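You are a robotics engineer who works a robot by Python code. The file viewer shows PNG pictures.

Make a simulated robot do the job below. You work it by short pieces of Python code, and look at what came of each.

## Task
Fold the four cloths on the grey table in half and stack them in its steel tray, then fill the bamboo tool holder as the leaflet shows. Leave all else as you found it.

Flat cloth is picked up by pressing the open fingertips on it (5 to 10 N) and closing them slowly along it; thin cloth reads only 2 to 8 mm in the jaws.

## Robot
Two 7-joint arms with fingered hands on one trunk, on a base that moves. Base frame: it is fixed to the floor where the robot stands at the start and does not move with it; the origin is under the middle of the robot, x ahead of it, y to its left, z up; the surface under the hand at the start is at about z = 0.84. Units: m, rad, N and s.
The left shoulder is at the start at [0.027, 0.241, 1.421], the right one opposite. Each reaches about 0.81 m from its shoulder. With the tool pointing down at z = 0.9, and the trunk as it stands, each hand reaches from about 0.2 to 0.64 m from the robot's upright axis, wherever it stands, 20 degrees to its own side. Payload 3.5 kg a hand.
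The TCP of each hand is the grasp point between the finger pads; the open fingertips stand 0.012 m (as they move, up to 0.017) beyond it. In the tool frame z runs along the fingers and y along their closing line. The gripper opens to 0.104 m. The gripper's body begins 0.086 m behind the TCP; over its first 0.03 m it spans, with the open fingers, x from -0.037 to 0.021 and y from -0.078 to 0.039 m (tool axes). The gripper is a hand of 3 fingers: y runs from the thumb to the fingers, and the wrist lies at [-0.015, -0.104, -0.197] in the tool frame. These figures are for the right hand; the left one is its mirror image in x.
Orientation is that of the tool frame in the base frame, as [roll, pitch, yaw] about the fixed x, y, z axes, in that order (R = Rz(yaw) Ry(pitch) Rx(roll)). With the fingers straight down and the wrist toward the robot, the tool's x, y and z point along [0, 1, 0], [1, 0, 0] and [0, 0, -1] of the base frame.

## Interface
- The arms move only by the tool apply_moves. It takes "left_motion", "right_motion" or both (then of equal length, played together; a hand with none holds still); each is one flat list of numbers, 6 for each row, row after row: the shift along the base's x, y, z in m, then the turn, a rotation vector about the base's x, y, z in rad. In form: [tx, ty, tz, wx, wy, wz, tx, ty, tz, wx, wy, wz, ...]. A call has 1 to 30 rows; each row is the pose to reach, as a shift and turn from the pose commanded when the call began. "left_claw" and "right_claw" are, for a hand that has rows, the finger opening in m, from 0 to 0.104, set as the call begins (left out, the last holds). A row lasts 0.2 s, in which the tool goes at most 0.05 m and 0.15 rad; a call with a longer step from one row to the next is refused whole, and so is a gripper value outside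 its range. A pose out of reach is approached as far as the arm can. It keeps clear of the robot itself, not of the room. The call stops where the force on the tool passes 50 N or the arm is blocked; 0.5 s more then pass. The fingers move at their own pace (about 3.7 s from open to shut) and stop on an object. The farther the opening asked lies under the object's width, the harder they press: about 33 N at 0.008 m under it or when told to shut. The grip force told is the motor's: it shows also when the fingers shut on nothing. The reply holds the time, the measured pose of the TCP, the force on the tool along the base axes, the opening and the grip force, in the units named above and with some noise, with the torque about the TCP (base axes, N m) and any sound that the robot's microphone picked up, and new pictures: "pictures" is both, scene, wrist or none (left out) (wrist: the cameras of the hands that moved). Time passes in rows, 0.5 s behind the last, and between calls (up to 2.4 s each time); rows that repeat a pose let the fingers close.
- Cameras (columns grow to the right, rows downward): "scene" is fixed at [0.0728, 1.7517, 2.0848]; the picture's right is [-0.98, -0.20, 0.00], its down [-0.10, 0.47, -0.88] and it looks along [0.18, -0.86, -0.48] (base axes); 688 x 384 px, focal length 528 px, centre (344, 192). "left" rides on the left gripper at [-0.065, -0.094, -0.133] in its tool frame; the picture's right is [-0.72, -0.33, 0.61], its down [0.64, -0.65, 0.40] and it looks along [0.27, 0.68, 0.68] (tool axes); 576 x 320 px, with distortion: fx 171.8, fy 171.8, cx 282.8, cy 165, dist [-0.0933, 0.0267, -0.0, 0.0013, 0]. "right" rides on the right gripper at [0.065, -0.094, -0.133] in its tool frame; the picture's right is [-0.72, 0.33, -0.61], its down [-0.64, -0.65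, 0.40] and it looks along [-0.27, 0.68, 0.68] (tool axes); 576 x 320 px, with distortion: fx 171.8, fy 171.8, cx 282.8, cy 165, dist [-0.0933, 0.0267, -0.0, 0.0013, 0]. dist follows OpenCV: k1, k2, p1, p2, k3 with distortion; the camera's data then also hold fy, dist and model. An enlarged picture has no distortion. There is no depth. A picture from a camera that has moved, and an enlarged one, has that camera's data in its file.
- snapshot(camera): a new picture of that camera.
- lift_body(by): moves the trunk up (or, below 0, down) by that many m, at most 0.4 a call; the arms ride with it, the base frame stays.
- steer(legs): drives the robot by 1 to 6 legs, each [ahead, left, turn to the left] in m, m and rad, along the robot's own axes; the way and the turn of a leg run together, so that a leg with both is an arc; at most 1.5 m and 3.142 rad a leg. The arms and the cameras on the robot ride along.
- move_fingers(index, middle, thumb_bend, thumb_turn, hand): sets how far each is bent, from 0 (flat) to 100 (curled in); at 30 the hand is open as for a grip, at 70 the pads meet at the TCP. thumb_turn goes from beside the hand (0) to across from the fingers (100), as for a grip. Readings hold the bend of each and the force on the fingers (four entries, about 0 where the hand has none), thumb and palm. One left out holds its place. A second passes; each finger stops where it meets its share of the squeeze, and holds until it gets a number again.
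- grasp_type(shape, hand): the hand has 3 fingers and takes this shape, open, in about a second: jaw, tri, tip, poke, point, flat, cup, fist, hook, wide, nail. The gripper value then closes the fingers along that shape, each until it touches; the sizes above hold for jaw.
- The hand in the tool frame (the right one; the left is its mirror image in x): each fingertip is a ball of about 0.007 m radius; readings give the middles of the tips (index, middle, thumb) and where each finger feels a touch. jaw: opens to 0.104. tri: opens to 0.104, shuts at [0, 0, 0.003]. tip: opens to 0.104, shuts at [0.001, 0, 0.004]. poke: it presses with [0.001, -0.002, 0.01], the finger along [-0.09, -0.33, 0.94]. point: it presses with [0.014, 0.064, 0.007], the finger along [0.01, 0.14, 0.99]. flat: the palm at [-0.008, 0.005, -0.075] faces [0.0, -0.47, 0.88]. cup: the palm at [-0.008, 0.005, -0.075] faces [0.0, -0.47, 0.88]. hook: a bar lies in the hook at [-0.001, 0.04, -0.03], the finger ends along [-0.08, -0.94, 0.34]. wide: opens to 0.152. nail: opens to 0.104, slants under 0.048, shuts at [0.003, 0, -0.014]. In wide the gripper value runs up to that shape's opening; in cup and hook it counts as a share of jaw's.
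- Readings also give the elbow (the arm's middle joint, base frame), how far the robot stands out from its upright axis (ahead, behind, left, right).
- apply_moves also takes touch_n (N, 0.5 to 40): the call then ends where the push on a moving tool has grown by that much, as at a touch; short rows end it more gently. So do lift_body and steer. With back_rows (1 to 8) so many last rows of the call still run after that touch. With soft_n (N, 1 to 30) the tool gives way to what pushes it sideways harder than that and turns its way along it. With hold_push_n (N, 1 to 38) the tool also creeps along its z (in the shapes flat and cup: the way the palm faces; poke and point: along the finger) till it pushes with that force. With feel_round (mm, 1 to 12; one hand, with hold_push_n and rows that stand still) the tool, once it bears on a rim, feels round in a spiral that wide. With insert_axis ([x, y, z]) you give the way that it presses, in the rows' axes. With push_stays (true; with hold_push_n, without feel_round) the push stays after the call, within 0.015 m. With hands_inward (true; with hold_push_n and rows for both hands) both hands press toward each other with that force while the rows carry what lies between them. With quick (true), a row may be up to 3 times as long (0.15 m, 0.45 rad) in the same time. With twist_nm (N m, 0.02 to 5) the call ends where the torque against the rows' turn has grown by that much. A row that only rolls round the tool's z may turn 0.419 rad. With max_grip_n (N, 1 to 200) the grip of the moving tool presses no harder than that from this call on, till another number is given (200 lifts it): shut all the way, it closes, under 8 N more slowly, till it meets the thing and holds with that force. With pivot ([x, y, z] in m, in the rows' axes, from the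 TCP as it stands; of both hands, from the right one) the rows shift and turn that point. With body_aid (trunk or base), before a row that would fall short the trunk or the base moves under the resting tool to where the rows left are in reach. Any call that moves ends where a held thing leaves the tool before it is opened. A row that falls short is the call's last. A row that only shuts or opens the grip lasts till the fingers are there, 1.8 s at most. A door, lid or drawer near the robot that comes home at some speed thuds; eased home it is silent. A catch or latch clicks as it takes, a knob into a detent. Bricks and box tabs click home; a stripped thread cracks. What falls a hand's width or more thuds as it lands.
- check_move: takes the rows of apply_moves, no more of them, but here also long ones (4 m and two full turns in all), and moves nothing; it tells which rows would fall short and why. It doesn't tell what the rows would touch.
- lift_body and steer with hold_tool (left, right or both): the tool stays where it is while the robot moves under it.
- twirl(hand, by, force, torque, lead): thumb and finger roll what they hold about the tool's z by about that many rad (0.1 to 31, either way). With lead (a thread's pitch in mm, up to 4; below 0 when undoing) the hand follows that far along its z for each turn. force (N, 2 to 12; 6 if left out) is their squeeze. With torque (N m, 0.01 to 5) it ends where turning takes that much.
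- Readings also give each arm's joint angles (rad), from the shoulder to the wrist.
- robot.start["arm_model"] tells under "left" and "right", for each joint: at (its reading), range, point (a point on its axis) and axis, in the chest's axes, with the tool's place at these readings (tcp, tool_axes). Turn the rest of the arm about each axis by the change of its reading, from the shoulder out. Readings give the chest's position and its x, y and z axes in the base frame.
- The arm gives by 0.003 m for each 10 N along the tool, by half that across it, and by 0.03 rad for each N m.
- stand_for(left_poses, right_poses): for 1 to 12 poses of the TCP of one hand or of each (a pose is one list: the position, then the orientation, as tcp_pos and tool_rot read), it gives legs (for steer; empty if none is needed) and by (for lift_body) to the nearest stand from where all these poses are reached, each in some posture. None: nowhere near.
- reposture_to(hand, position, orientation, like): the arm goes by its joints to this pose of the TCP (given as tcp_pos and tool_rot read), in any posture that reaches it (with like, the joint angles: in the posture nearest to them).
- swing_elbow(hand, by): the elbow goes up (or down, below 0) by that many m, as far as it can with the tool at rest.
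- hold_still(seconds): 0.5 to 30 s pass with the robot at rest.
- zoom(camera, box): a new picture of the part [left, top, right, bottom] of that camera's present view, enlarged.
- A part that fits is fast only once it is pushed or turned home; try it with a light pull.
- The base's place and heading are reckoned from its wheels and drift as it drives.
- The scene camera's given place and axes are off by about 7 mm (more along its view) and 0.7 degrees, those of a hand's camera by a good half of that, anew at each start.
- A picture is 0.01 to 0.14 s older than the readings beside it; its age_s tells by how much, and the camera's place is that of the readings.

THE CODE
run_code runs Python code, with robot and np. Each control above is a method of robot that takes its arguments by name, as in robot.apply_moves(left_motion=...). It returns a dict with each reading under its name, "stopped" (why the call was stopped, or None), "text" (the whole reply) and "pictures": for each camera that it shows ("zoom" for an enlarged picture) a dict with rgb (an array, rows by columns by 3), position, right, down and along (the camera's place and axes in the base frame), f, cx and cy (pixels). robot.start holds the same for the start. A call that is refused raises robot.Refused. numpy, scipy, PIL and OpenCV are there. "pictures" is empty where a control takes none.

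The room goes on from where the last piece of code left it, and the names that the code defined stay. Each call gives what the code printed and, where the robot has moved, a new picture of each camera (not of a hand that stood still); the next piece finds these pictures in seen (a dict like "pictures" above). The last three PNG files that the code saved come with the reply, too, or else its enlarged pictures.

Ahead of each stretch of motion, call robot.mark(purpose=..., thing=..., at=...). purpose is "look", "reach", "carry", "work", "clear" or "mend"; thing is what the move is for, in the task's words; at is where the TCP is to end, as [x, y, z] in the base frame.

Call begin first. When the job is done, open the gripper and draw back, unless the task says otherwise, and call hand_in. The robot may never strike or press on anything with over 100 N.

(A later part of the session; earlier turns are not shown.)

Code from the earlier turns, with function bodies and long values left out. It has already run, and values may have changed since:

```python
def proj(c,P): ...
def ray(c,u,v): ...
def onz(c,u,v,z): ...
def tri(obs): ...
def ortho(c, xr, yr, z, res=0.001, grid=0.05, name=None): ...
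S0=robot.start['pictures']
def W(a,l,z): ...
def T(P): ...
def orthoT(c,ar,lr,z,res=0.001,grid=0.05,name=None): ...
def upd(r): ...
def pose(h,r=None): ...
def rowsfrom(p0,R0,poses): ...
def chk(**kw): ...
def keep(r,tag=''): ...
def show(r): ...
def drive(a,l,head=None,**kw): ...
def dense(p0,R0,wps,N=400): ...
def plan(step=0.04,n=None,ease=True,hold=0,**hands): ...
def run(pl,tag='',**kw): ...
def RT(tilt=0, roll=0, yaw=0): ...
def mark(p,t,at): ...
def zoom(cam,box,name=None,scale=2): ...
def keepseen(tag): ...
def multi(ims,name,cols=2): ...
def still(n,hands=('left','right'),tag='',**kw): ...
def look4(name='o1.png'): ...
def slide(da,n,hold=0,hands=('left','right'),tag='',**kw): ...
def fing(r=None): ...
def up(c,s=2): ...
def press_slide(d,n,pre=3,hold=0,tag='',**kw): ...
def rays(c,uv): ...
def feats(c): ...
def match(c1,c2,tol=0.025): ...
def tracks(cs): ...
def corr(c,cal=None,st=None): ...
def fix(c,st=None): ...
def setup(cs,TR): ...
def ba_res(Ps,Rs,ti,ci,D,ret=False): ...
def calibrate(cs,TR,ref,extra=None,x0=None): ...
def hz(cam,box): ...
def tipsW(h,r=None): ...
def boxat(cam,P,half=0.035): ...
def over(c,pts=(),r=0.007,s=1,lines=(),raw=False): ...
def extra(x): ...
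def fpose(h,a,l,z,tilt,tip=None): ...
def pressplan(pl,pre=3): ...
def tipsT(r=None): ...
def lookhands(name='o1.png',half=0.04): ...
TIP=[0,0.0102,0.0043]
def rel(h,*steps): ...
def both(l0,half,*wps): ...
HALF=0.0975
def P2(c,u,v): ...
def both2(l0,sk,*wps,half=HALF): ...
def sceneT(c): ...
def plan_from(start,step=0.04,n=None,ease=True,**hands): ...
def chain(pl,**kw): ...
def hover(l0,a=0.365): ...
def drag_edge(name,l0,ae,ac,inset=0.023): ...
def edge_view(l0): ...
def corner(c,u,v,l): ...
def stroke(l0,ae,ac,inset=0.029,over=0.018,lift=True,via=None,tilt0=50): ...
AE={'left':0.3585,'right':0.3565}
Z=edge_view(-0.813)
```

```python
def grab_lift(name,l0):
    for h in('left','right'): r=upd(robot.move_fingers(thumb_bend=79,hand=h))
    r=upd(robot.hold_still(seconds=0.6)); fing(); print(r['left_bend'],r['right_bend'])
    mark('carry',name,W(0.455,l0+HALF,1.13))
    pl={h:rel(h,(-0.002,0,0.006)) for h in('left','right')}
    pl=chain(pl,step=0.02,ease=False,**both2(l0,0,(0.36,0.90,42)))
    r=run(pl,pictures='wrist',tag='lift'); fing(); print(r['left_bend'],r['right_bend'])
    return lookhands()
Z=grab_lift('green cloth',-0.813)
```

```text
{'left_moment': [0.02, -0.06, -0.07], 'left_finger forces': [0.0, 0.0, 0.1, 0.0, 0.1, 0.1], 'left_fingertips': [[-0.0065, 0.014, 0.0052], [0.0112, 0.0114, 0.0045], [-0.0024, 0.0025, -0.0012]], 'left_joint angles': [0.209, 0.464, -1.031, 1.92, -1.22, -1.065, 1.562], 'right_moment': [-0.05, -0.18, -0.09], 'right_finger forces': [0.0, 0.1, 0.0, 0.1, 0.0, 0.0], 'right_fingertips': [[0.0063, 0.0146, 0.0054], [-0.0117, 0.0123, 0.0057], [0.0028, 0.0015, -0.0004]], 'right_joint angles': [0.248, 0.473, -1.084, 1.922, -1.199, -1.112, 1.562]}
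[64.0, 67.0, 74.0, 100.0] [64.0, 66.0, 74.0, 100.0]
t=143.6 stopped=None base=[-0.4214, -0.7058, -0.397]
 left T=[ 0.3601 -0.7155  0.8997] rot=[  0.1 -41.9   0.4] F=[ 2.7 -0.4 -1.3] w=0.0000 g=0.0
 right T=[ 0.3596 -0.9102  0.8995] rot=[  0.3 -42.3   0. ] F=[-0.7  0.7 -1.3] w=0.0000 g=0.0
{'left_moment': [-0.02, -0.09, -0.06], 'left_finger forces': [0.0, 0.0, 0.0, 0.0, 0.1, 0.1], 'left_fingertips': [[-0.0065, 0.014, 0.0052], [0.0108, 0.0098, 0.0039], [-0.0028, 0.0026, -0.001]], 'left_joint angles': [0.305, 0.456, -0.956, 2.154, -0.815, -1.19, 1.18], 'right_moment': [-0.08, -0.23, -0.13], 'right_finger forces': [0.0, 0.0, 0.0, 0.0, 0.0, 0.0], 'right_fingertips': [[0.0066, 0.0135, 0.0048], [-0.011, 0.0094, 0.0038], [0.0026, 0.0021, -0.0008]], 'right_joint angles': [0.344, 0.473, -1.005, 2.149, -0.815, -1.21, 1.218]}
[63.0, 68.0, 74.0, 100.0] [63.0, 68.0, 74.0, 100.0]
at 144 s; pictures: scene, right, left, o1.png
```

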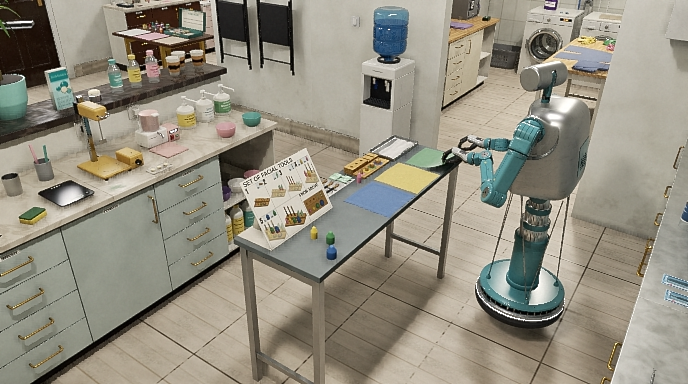

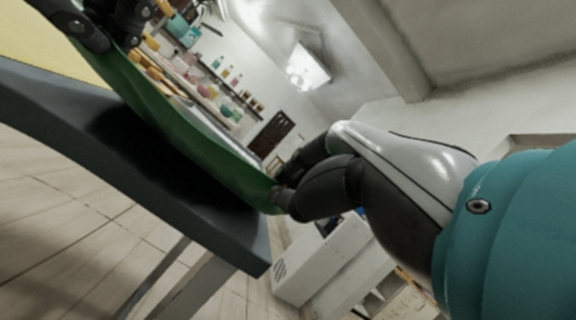

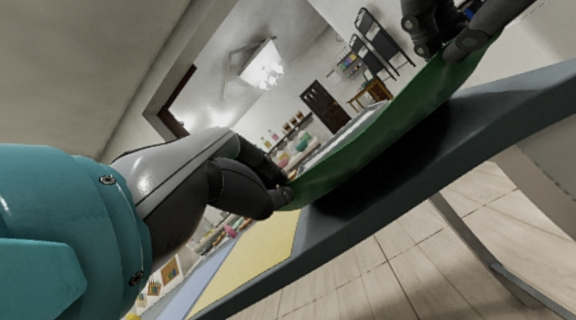

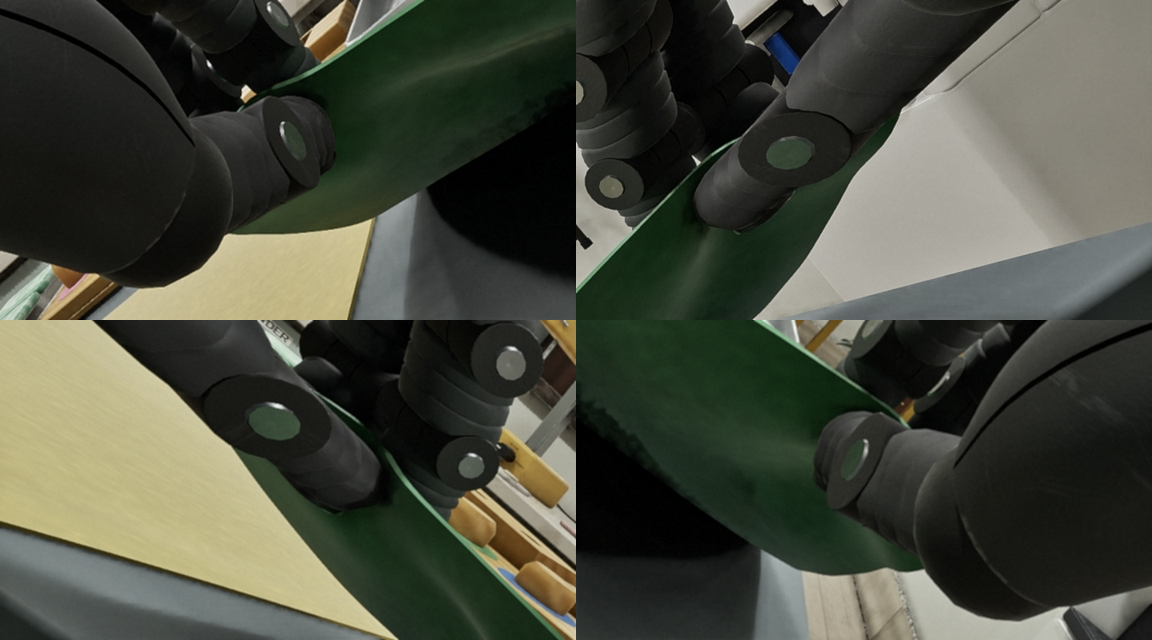

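```python
r=run(plan(step=0.035,**both2(-0.813,0,(0.41,1.0,36),(0.47,1.08,32),(0.50,1.12,30))))
r=drive(0.02,-0.805)
keepseen('tray_green')
def tray_view(zc=0.88):
    zl=hz('left',[255,195,576,320]); zr=hz('right',[0,195,300,320])
    multi([orthoT(fix(c),(0.60,0.69),(-0.98,-0.63),z,0.0003,0.01) for z in(zc,0.865) for c in (zl,zr)],'o2.png',cols=1)
    zoom('scene',[360,90,450,180],'o1.png'); return zl,zr
zl,zr=tray_view(0.884)
```

```text
t=146.5 stopped=None base=[-0.4214, -0.7058, -0.397]
 left T=[ 0.4999 -0.7157  1.1198] rot=[ -0.1 -29.9  -0.1] F=[ 2.2 -0.1 -0.9] w=0.0000 g=0.2
 right T=[ 0.5003 -0.9104  1.1203] rot=[  0.  -29.6   0.1] F=[-0.9 -0.4 -1.3] w=0.0000 g=0.1
t=148.4 stopped=None base=[-0.2892, -0.7498, -0.393]
 left T=[ 0.6365 -0.7061  1.1194] rot=[ -0.1 -29.9  -0.1] F=[ 1.9 -0.2 -0.4] w=0.0000 g=0.1
 right T=[ 0.6372 -0.9006  1.1198] rot=[  0.1 -29.6   0.2] F=[ 0.   0.7 -1.2] w=0.0000 g=0.1
at 151 s; pictures: scene, right, left, o2.png, o1.png
```

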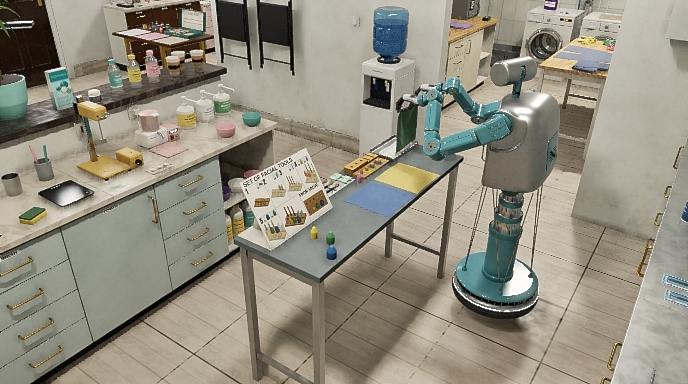

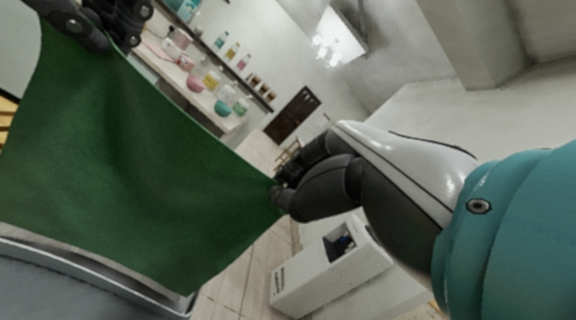

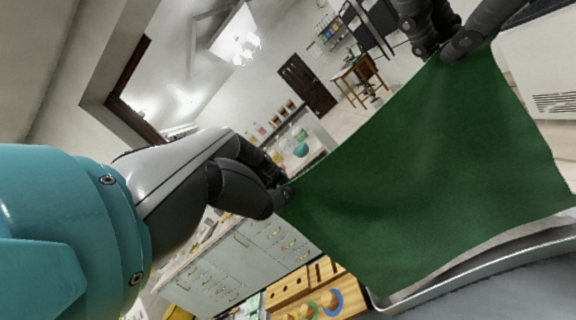

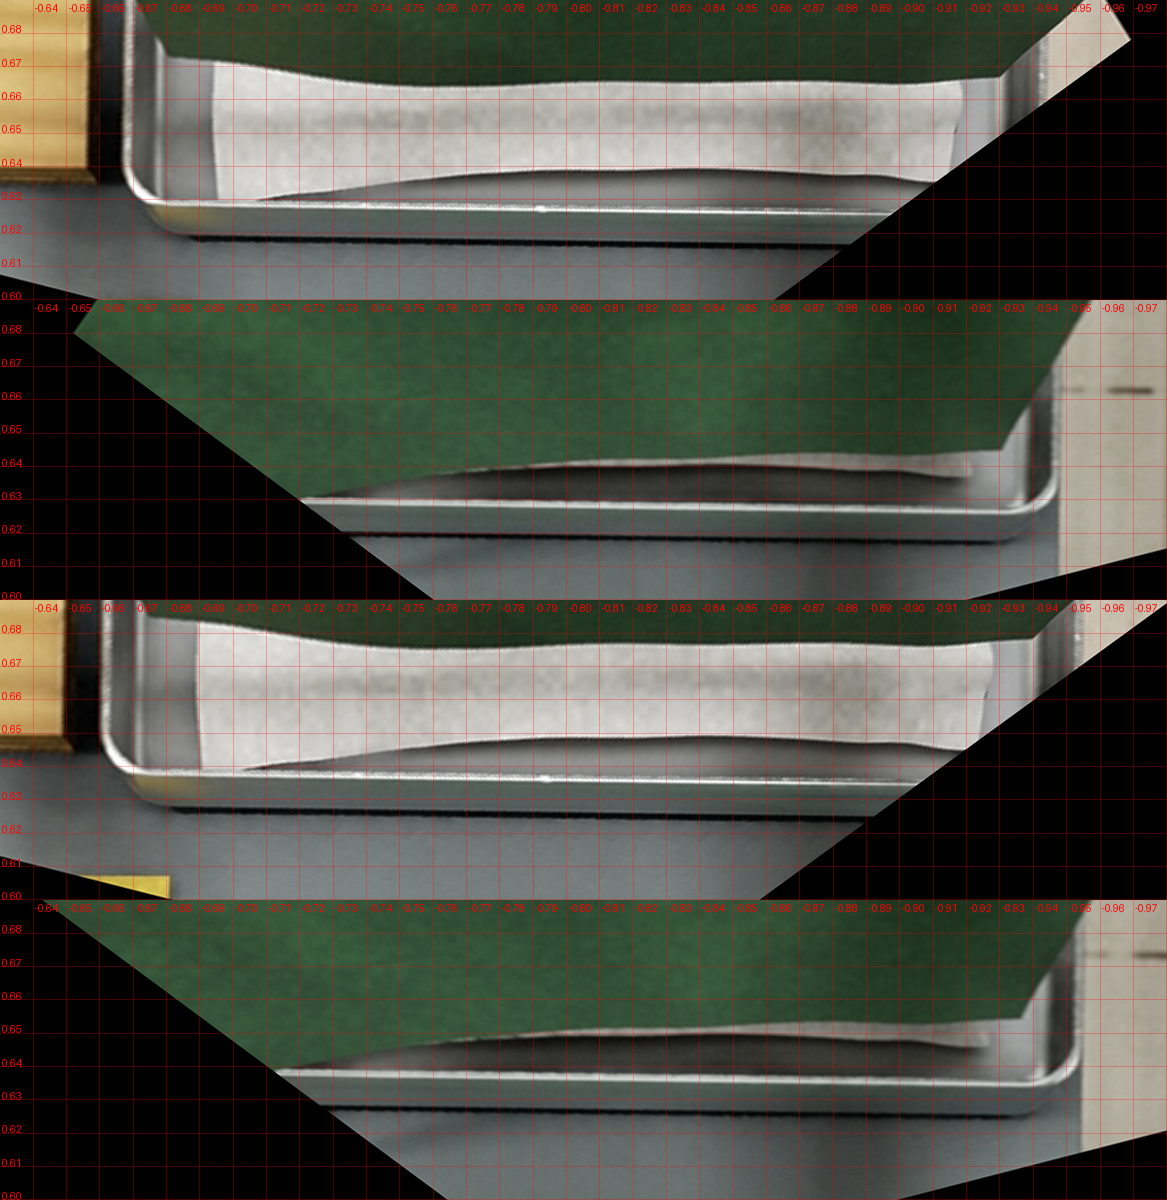

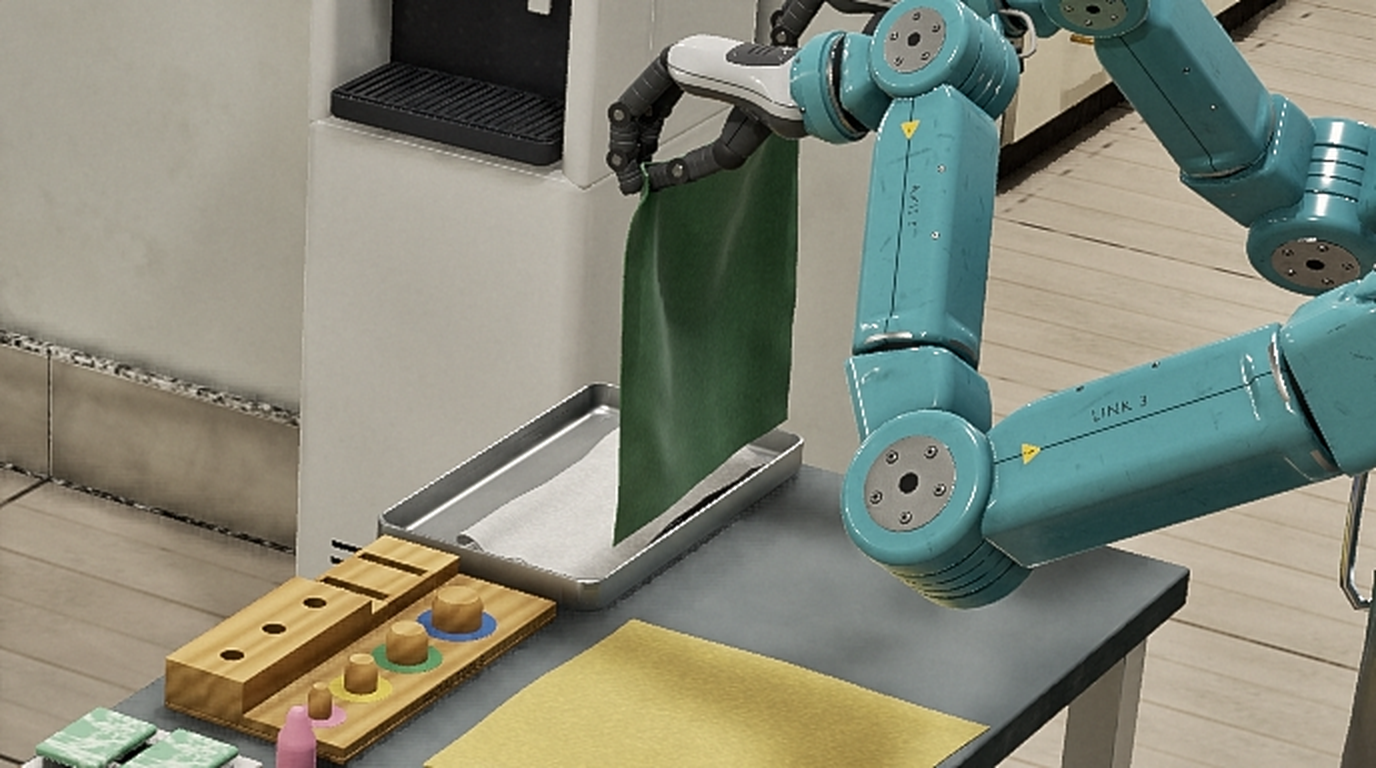

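```python
zl,zr=tray_view(0.884)
multi([up(c) for c in (zl,zr)],'o3.png',cols=1)
```

```text
at 152 s; pictures: o2.png, o1.png, o3.png
```

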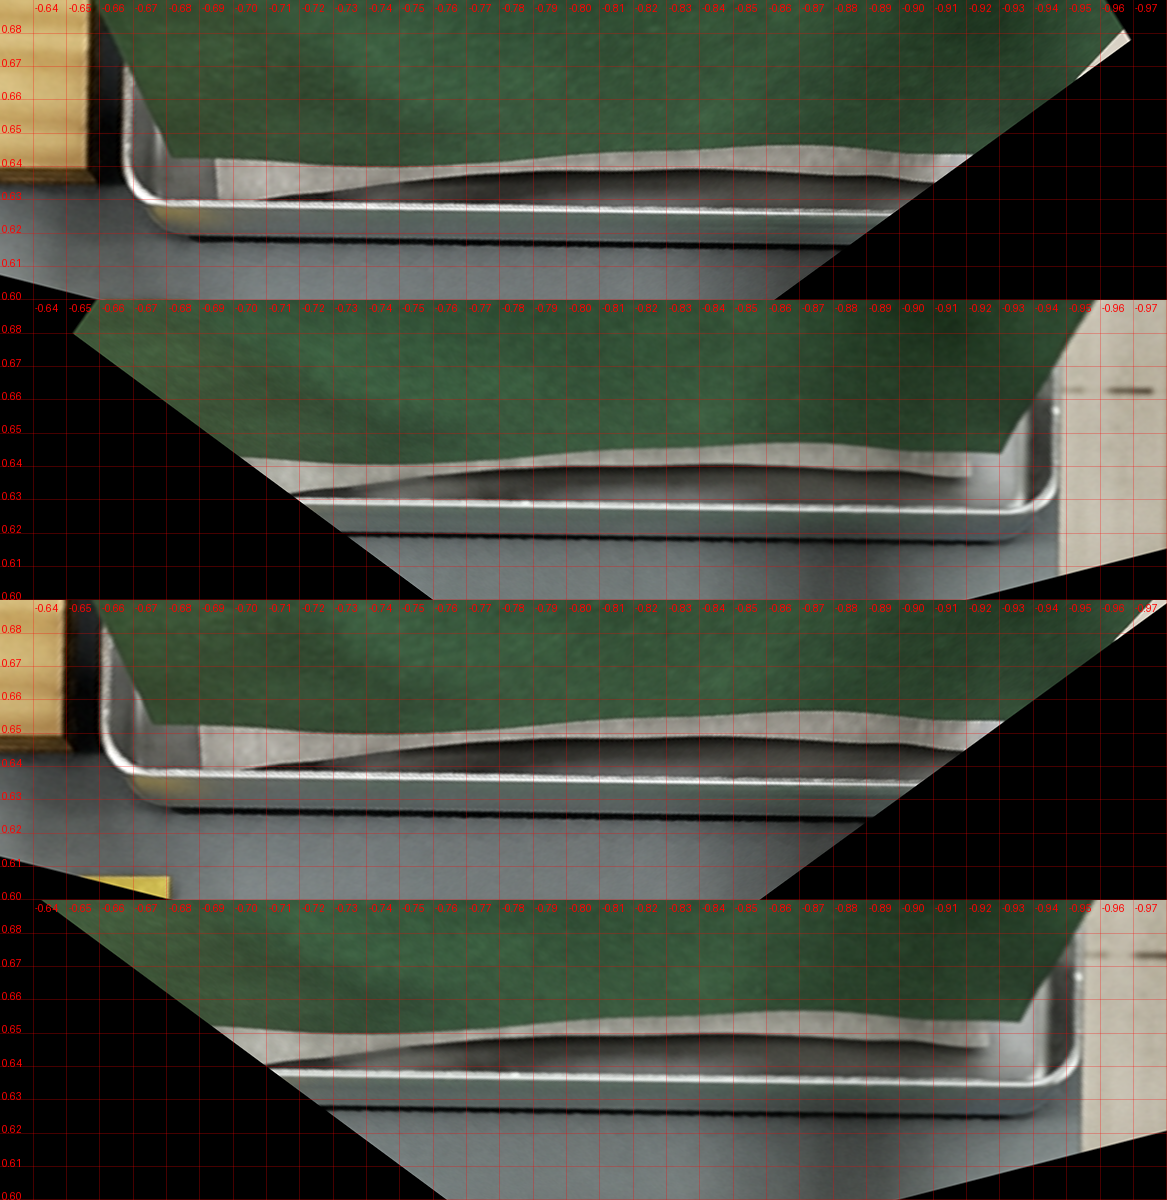

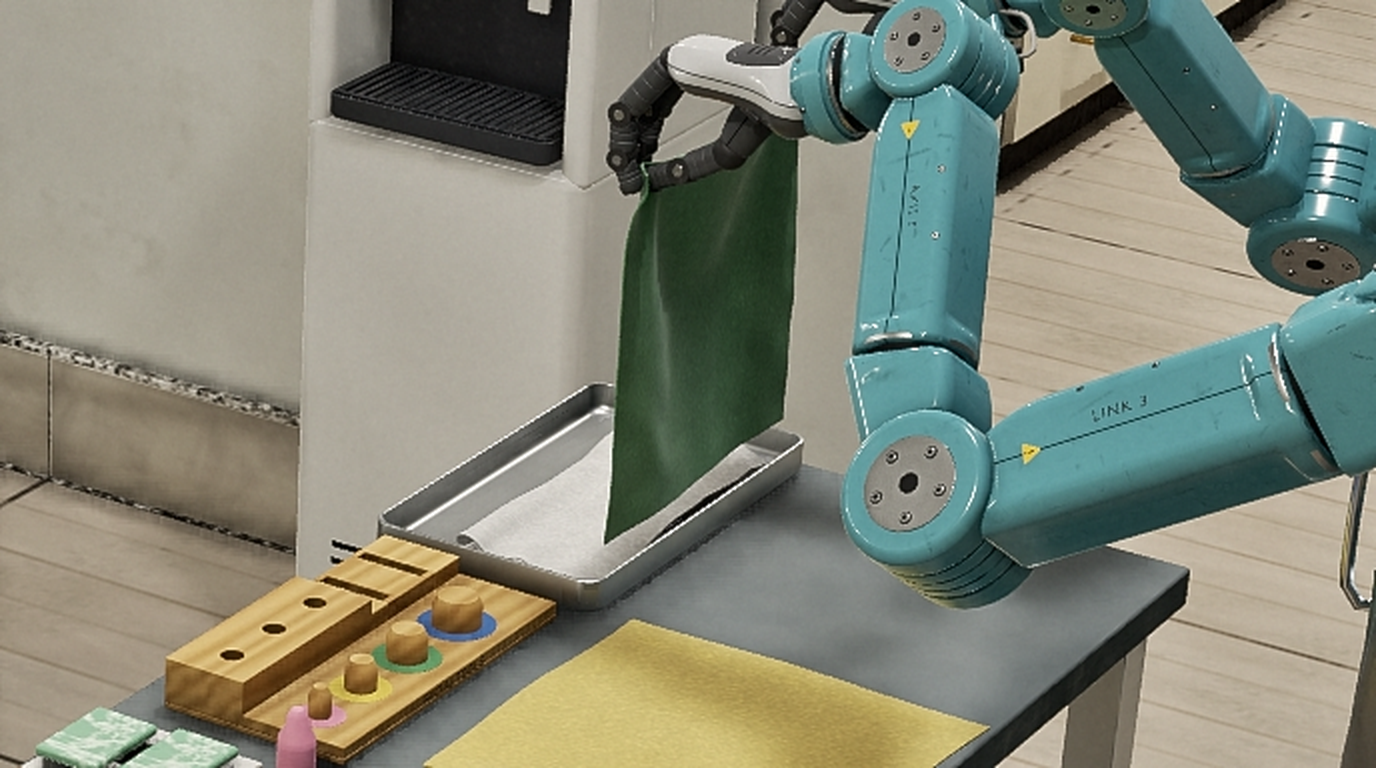

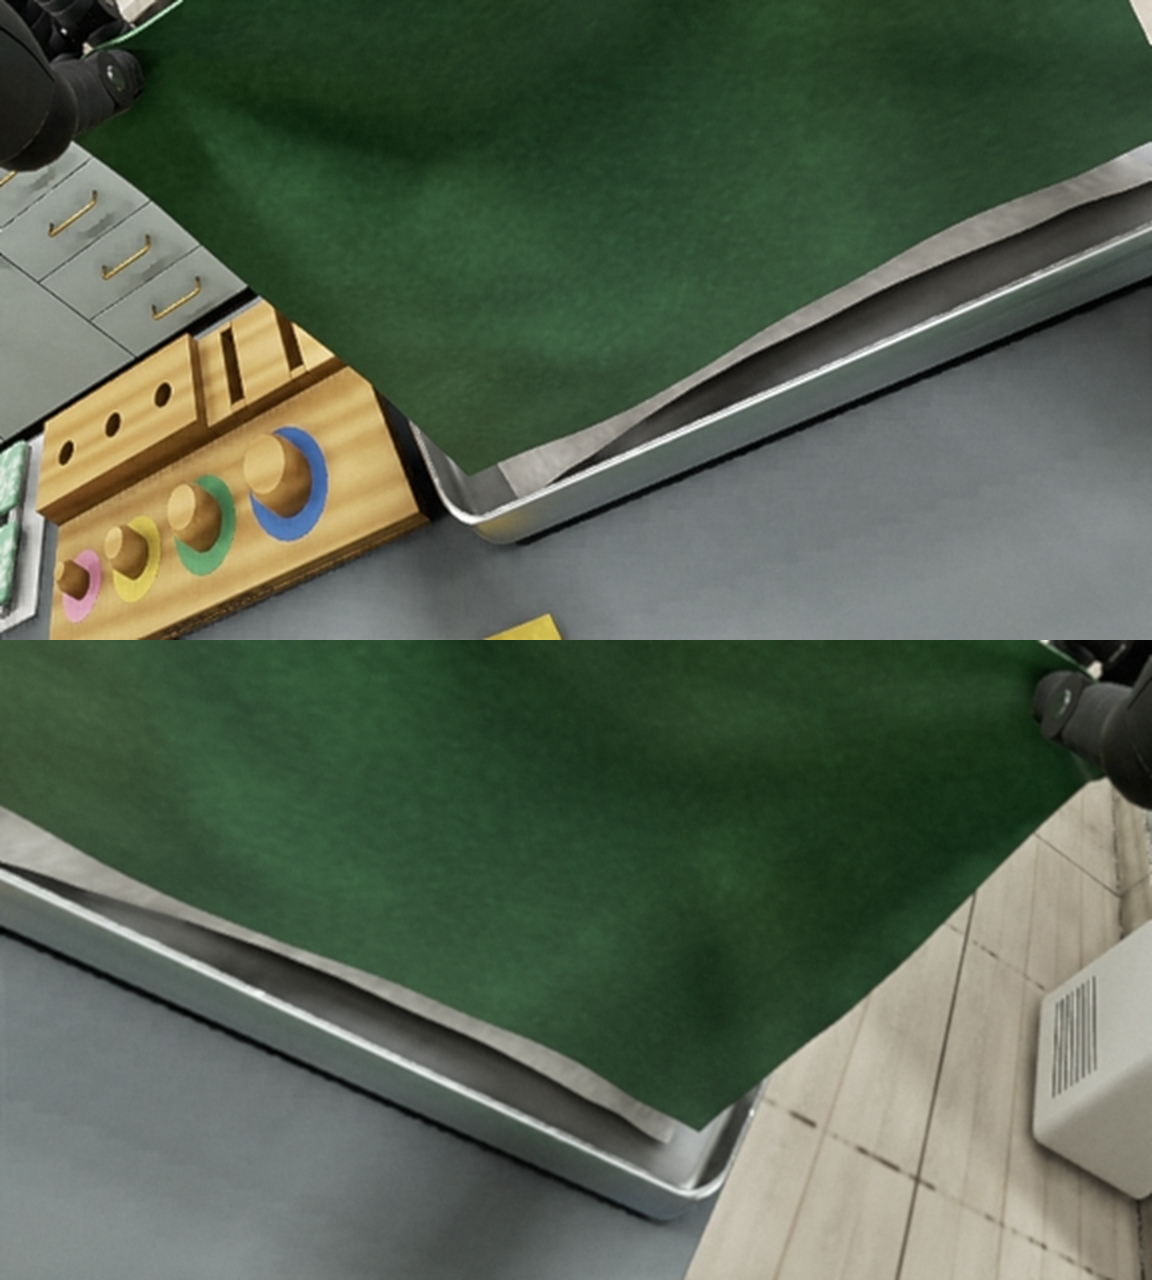

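```python
def lay_first(name,l0,sk,a0,zs,Lh):
    # a0: where the lower edge is to land, zs: height of the stack there, Lh: hanging length
    zt=zs+Lh; a=a0-0.006
    mark('work',name,W(a+0.129,l0+HALF,zt-0.12))
    pl=plan(step=0.008,ease=False,**both2(l0,sk,(a-0.010,zt+0.008,30),(a,zt,30),(a+0.019,zt-0.008,30)))
    pl=chain(pl,step=0.014,ease=False,**both2(l0,sk,(a+0.062,zt-0.045,30),(a+0.11,zt-0.096,32),(a+0.129,zt-0.12,33)))
    pl=chain(pl,step=0.014,ease=False,**both2(l0,sk,(a+0.115,zt-0.129,30),(a+0.082,zt-0.139,24)))
    r=run(pl,pictures='wrist',tag='lay')
    zl=hz('left',[255,170,576,320]); zr=hz('right',[0,170,300,320])
    multi([orthoT(fix(c),(0.62,0.80),(-0.98,-0.63),zs+0.002,0.0005,0.02) for c in (zl,zr)],'o2.png')
    zoom('scene',[372,125,440,170],'o1.png')
lay_first('green cloth',-0.805,0.0012,0.658,0.848,0.2356)
```

```text
t=156.9 stopped=None base=[-0.2887, -0.75, -0.393]
 left T=[ 0.7355 -0.7073  0.9448] rot=[ -0.  -24.1  -0. ] F=[ 2.1 -0.4 -0.2] w=0.0000 g=0.1
 right T=[ 0.7332 -0.903   0.9445] rot=[  0.1 -24.1   0.1] F=[ 0.4 -0.2 -1.3] w=0.0000 g=0.1
at 157 s; pictures: scene, right, left, o2.png, o1.png
```

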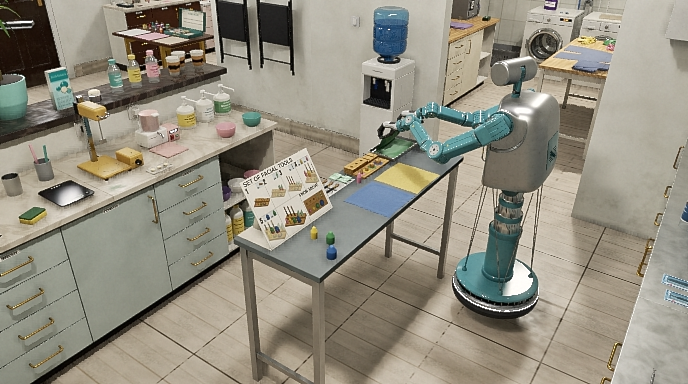

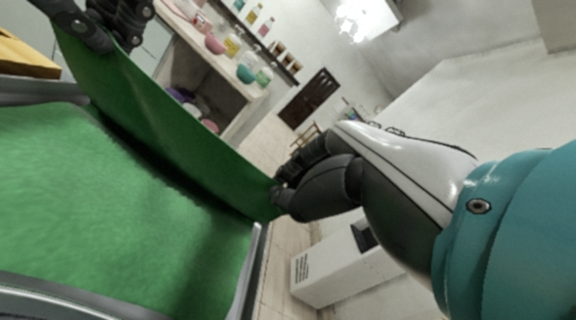

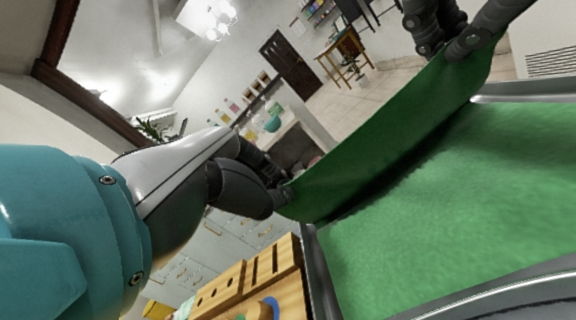

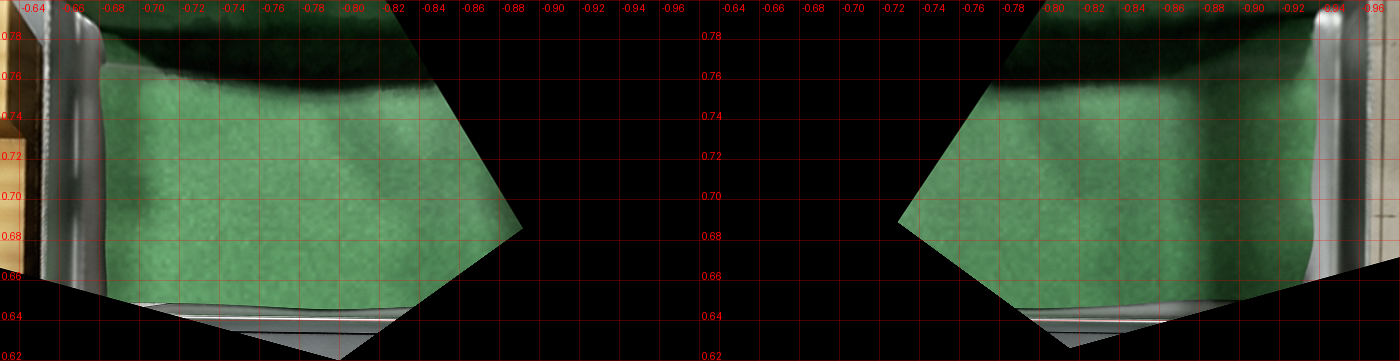

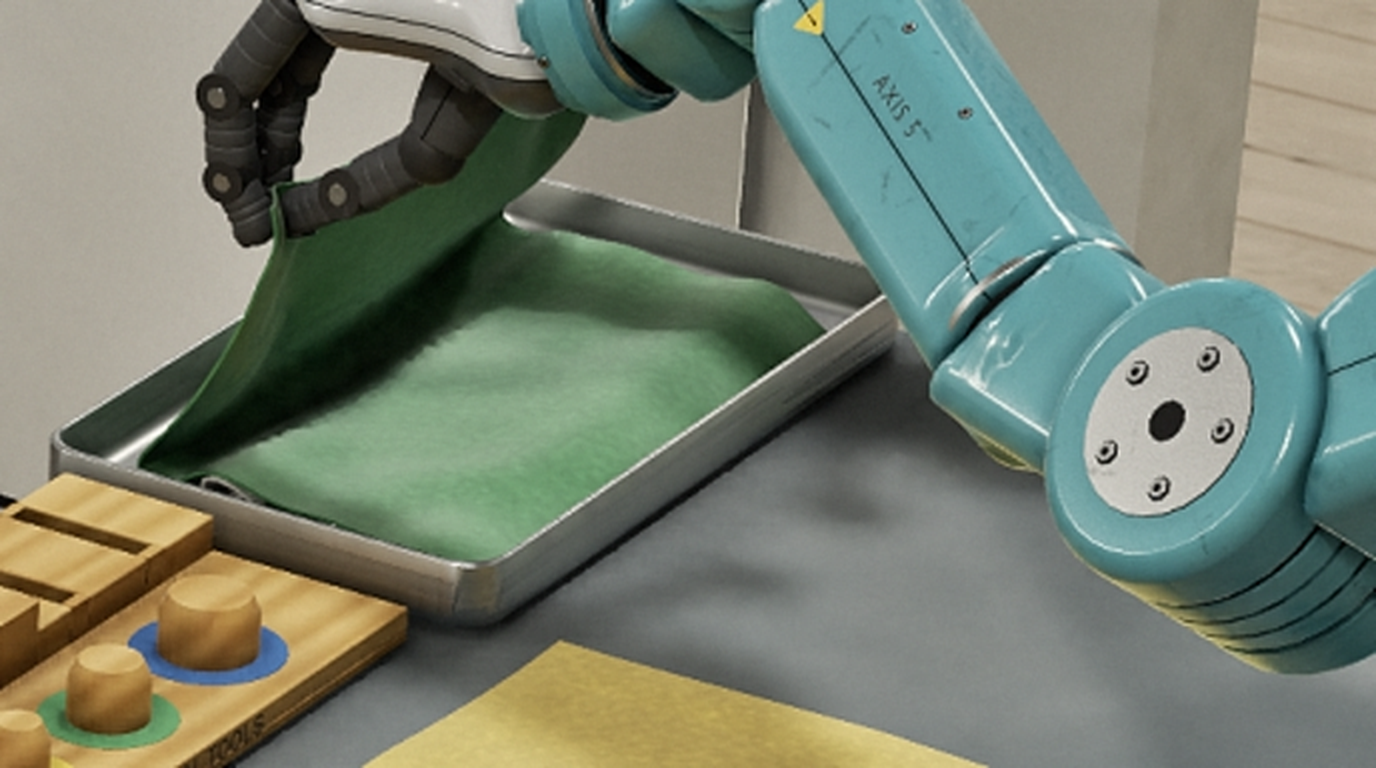

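```python
def lay_second(name,l0,sk,ae,zs):
    a=ae+0.024; z=max(0.889,zs+0.038)
    mark('work',name,W(a,l0+HALF,z))
    pl=plan(step=0.013,ease=False,**both2(l0,sk,(a+0.028,z+0.032,30),(a+0.008,z+0.006,42),(a,z,48)))
    r=run(pl,pictures='wrist'); zoom('scene',[372,125,440,170],'o3.png')
    return a,z
def release(name,l0,sk,a,z):
    mark('clear',name,W(0.58,l0+HALF,0.95))
    pl=plan(n=4,ease=False,**both2(l0,sk,(a+0.006,z+0.008,48)))
    pl=chain(pl,n=6,ease=False,**both2(l0,0,(a-0.022,z+0.014,46),(0.61,z+0.042,28),(0.58,z+0.058,20)))
    r=run(pl,left_claw=0.022,right_claw=0.022,pictures='wrist',tag='done')
    zoom('scene',[372,125,440,170],'o1.png')
    zl=hz('left',[250,60,540,300]); zr=hz('right',[30,60,320,300])
    multi([orthoT(fix(c),(0.61,0.83),(-0.98,-0.63),z-0.032,0.0005,0.02) for c in (zl,zr)],'o2.png')
a,z=lay_second('green cloth',-0.805,0.0,0.650,0.852)
```

```text
t=159.9 stopped=None base=[-0.2887, -0.75, -0.393]
 left T=[ 0.674  -0.7081  0.89  ] rot=[ -0.3 -47.9  -0.1] F=[ 3.8 -0.  -0.4] w=0.0000 g=0.1
 right T=[ 0.6734 -0.9021  0.8901] rot=[ -0.2 -48.   -0.1] F=[-1.5 -0.3 -1. ] w=0.0000 g=0.1
at 160 s; pictures: scene, right, left, o3.png
```

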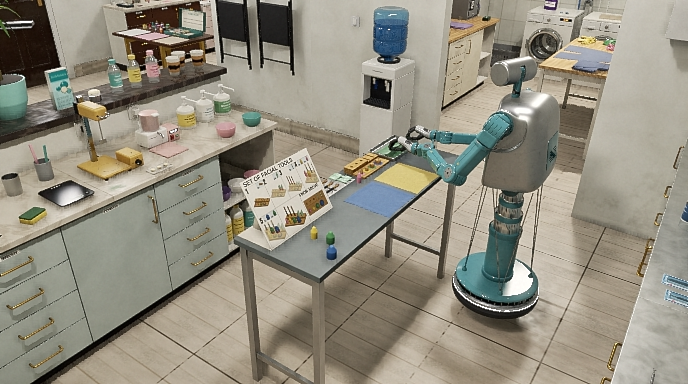

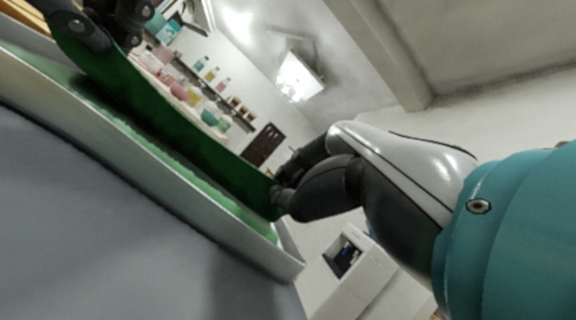

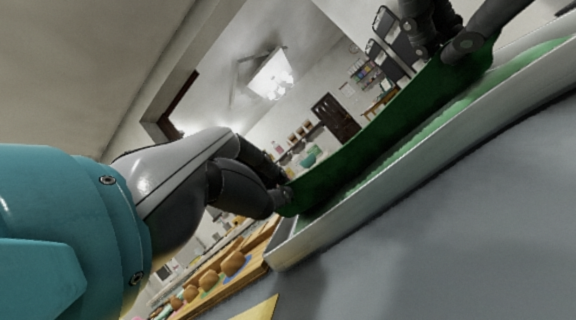

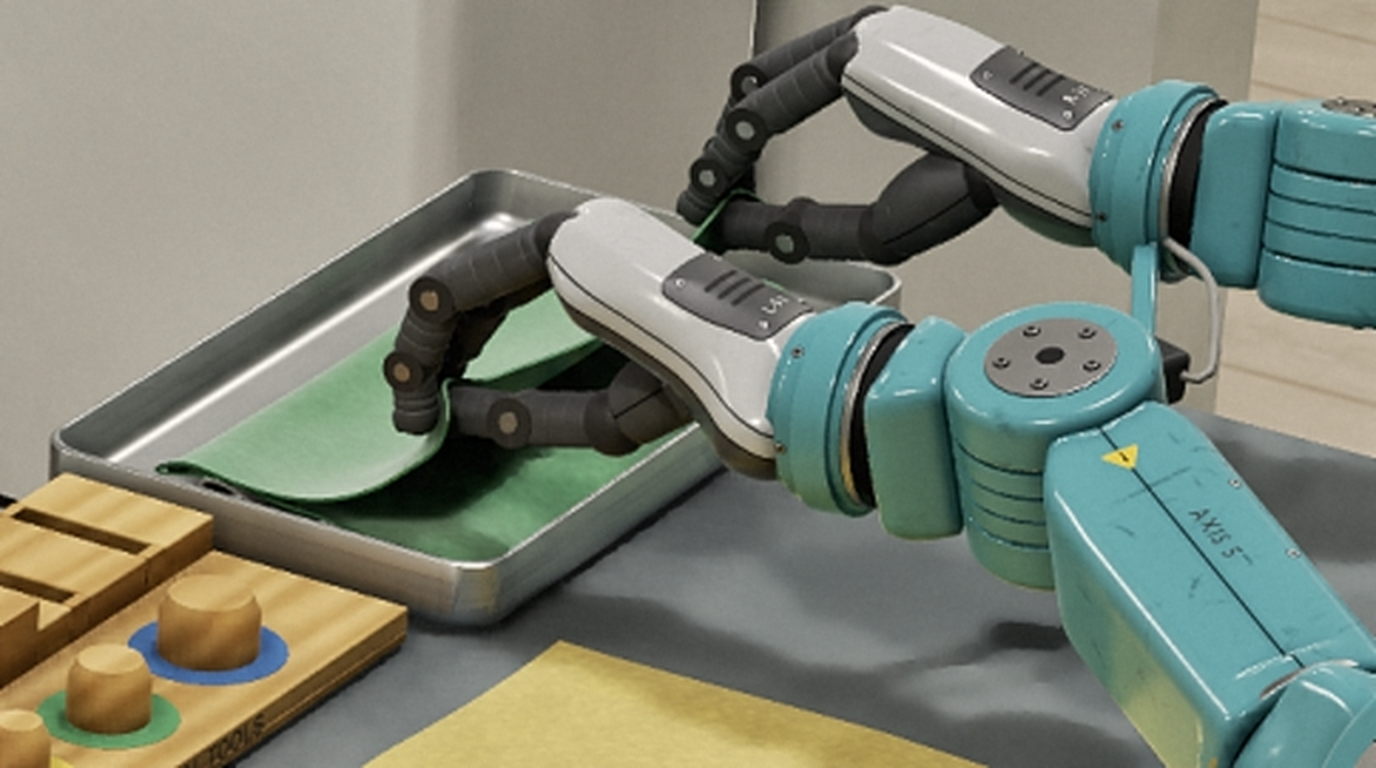

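```python
release('green cloth',-0.805,0.0,a,z)
```

```text
t=162.5 stopped=None base=[-0.2887, -0.75, -0.393]
 left T=[ 0.58   -0.7072  0.9481] rot=[  0.3 -19.9  -0.1] F=[ 1.8  0.1 -0.7] w=0.0211 g=0.0
 right T=[ 0.5797 -0.903   0.9482] rot=[  0.1 -19.8  -0.2] F=[ 0.8  0.9 -1.2] w=0.0207 g=0.2
at 162 s; pictures: scene, right, left, o1.png, o2.png
```

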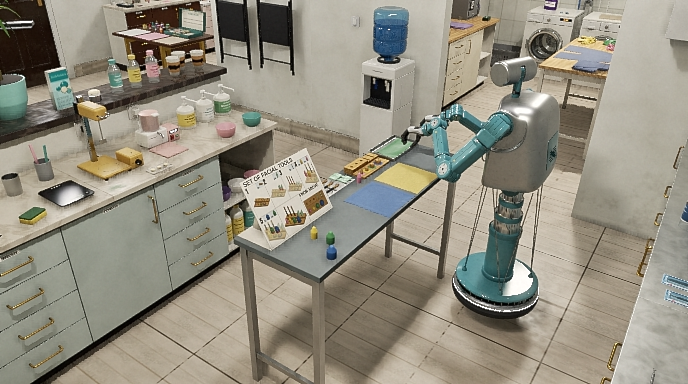

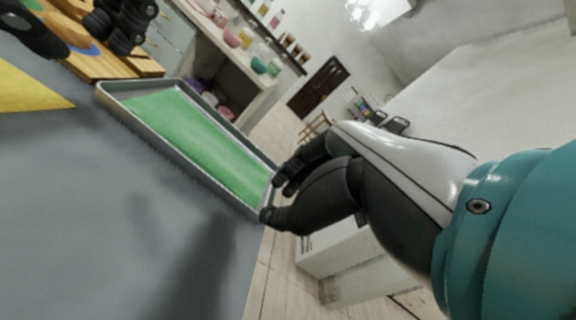

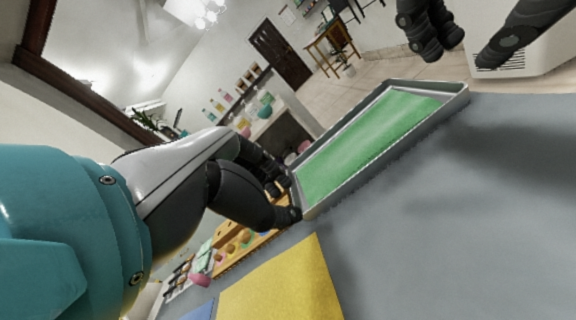

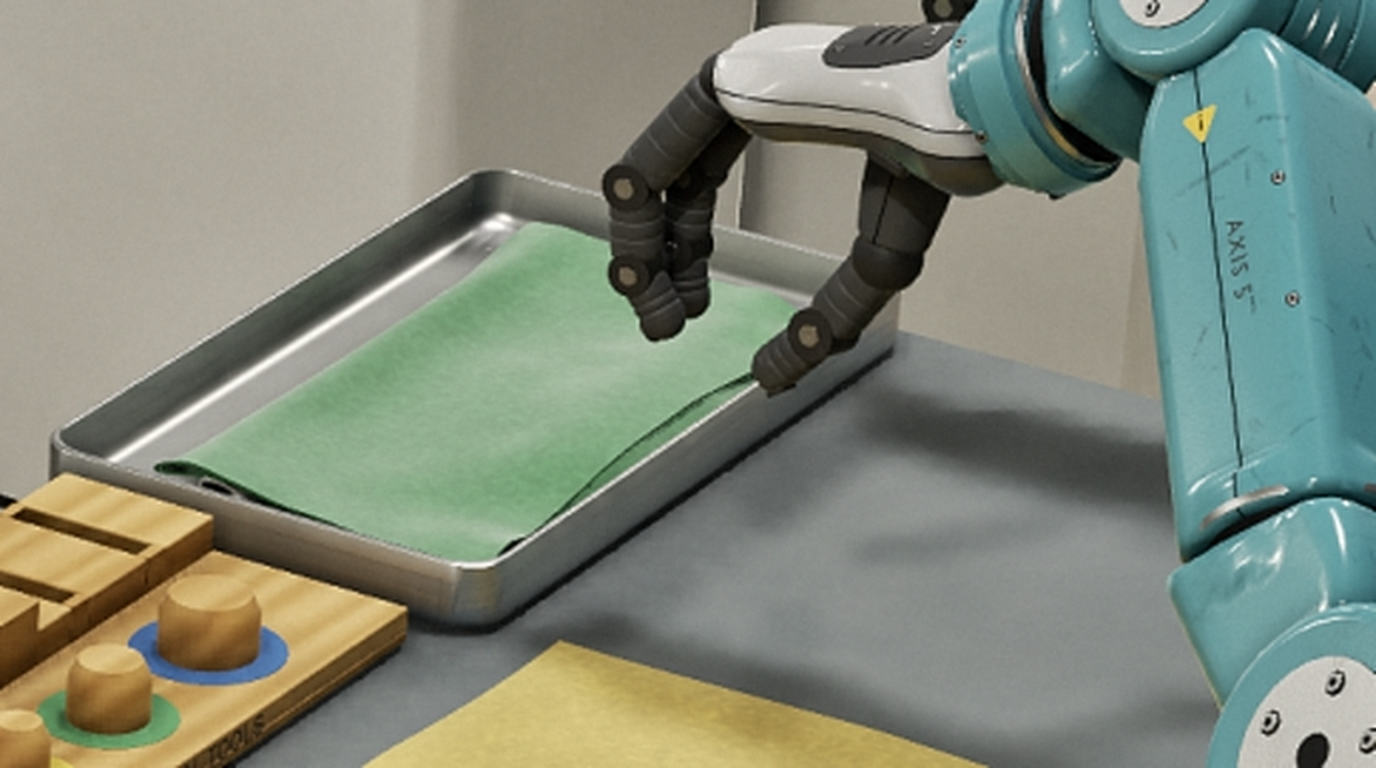

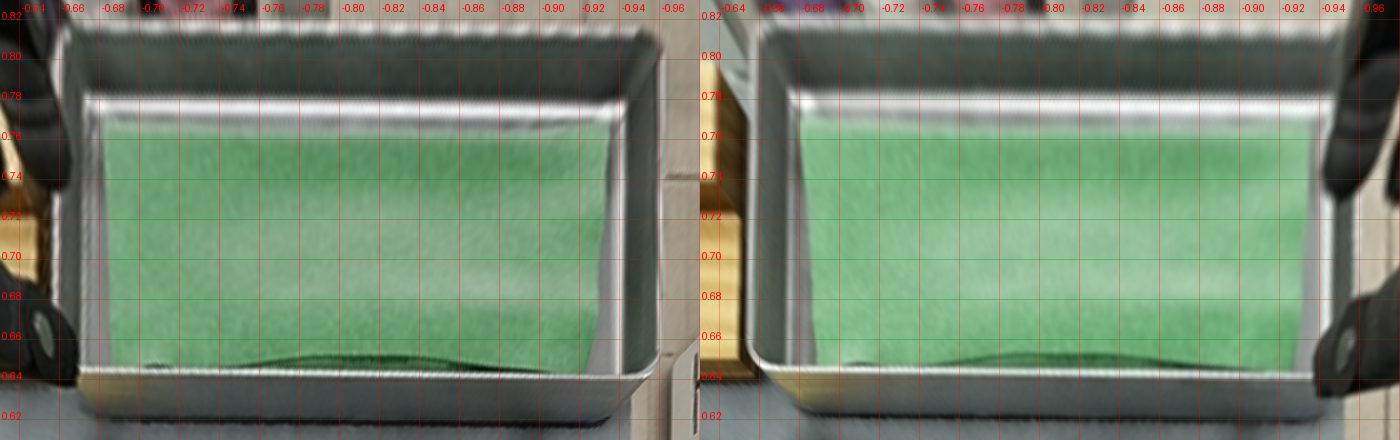

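```python
mark('reach','yellow cloth',W(0.385,-0.443,0.846))
r=drive(-0.12,-0.541)
for h in('left','right'): r=upd(robot.move_fingers(index=68,middle=68,thumb_bend=33,hand=h))
ZE=hover(-0.541)
```

```text
t=164.7 stopped=None base=[-0.3238, -0.46, -0.395]
 left T=[ 0.4401 -0.4517  0.9483] rot=[  0.3 -20.   -0.2] F=[ 1.2 -0.2 -0.6] w=0.0211 g=0.0
 right T=[ 0.4398 -0.647   0.9485] rot=[  0.1 -19.9  -0.4] F=[0.7 0.5 0.2] w=0.0207 g=0.1
t=170.1 stopped=None base=[-0.3206, -0.4576, -0.401]
 left T=[ 0.3532 -0.4441  0.8944] rot=[ -0.2 -27.6  -0.2] F=[ 2.1 -0.2 -0.5] w=0.0503 g=0.1
 right T=[ 0.3544 -0.6391  0.8934] rot=[  0.1 -28.    0. ] F=[ 0.7  0.3 -0.6] w=0.0511 g=0.0
at 170 s; pictures: scene, right, left, o3.png
```

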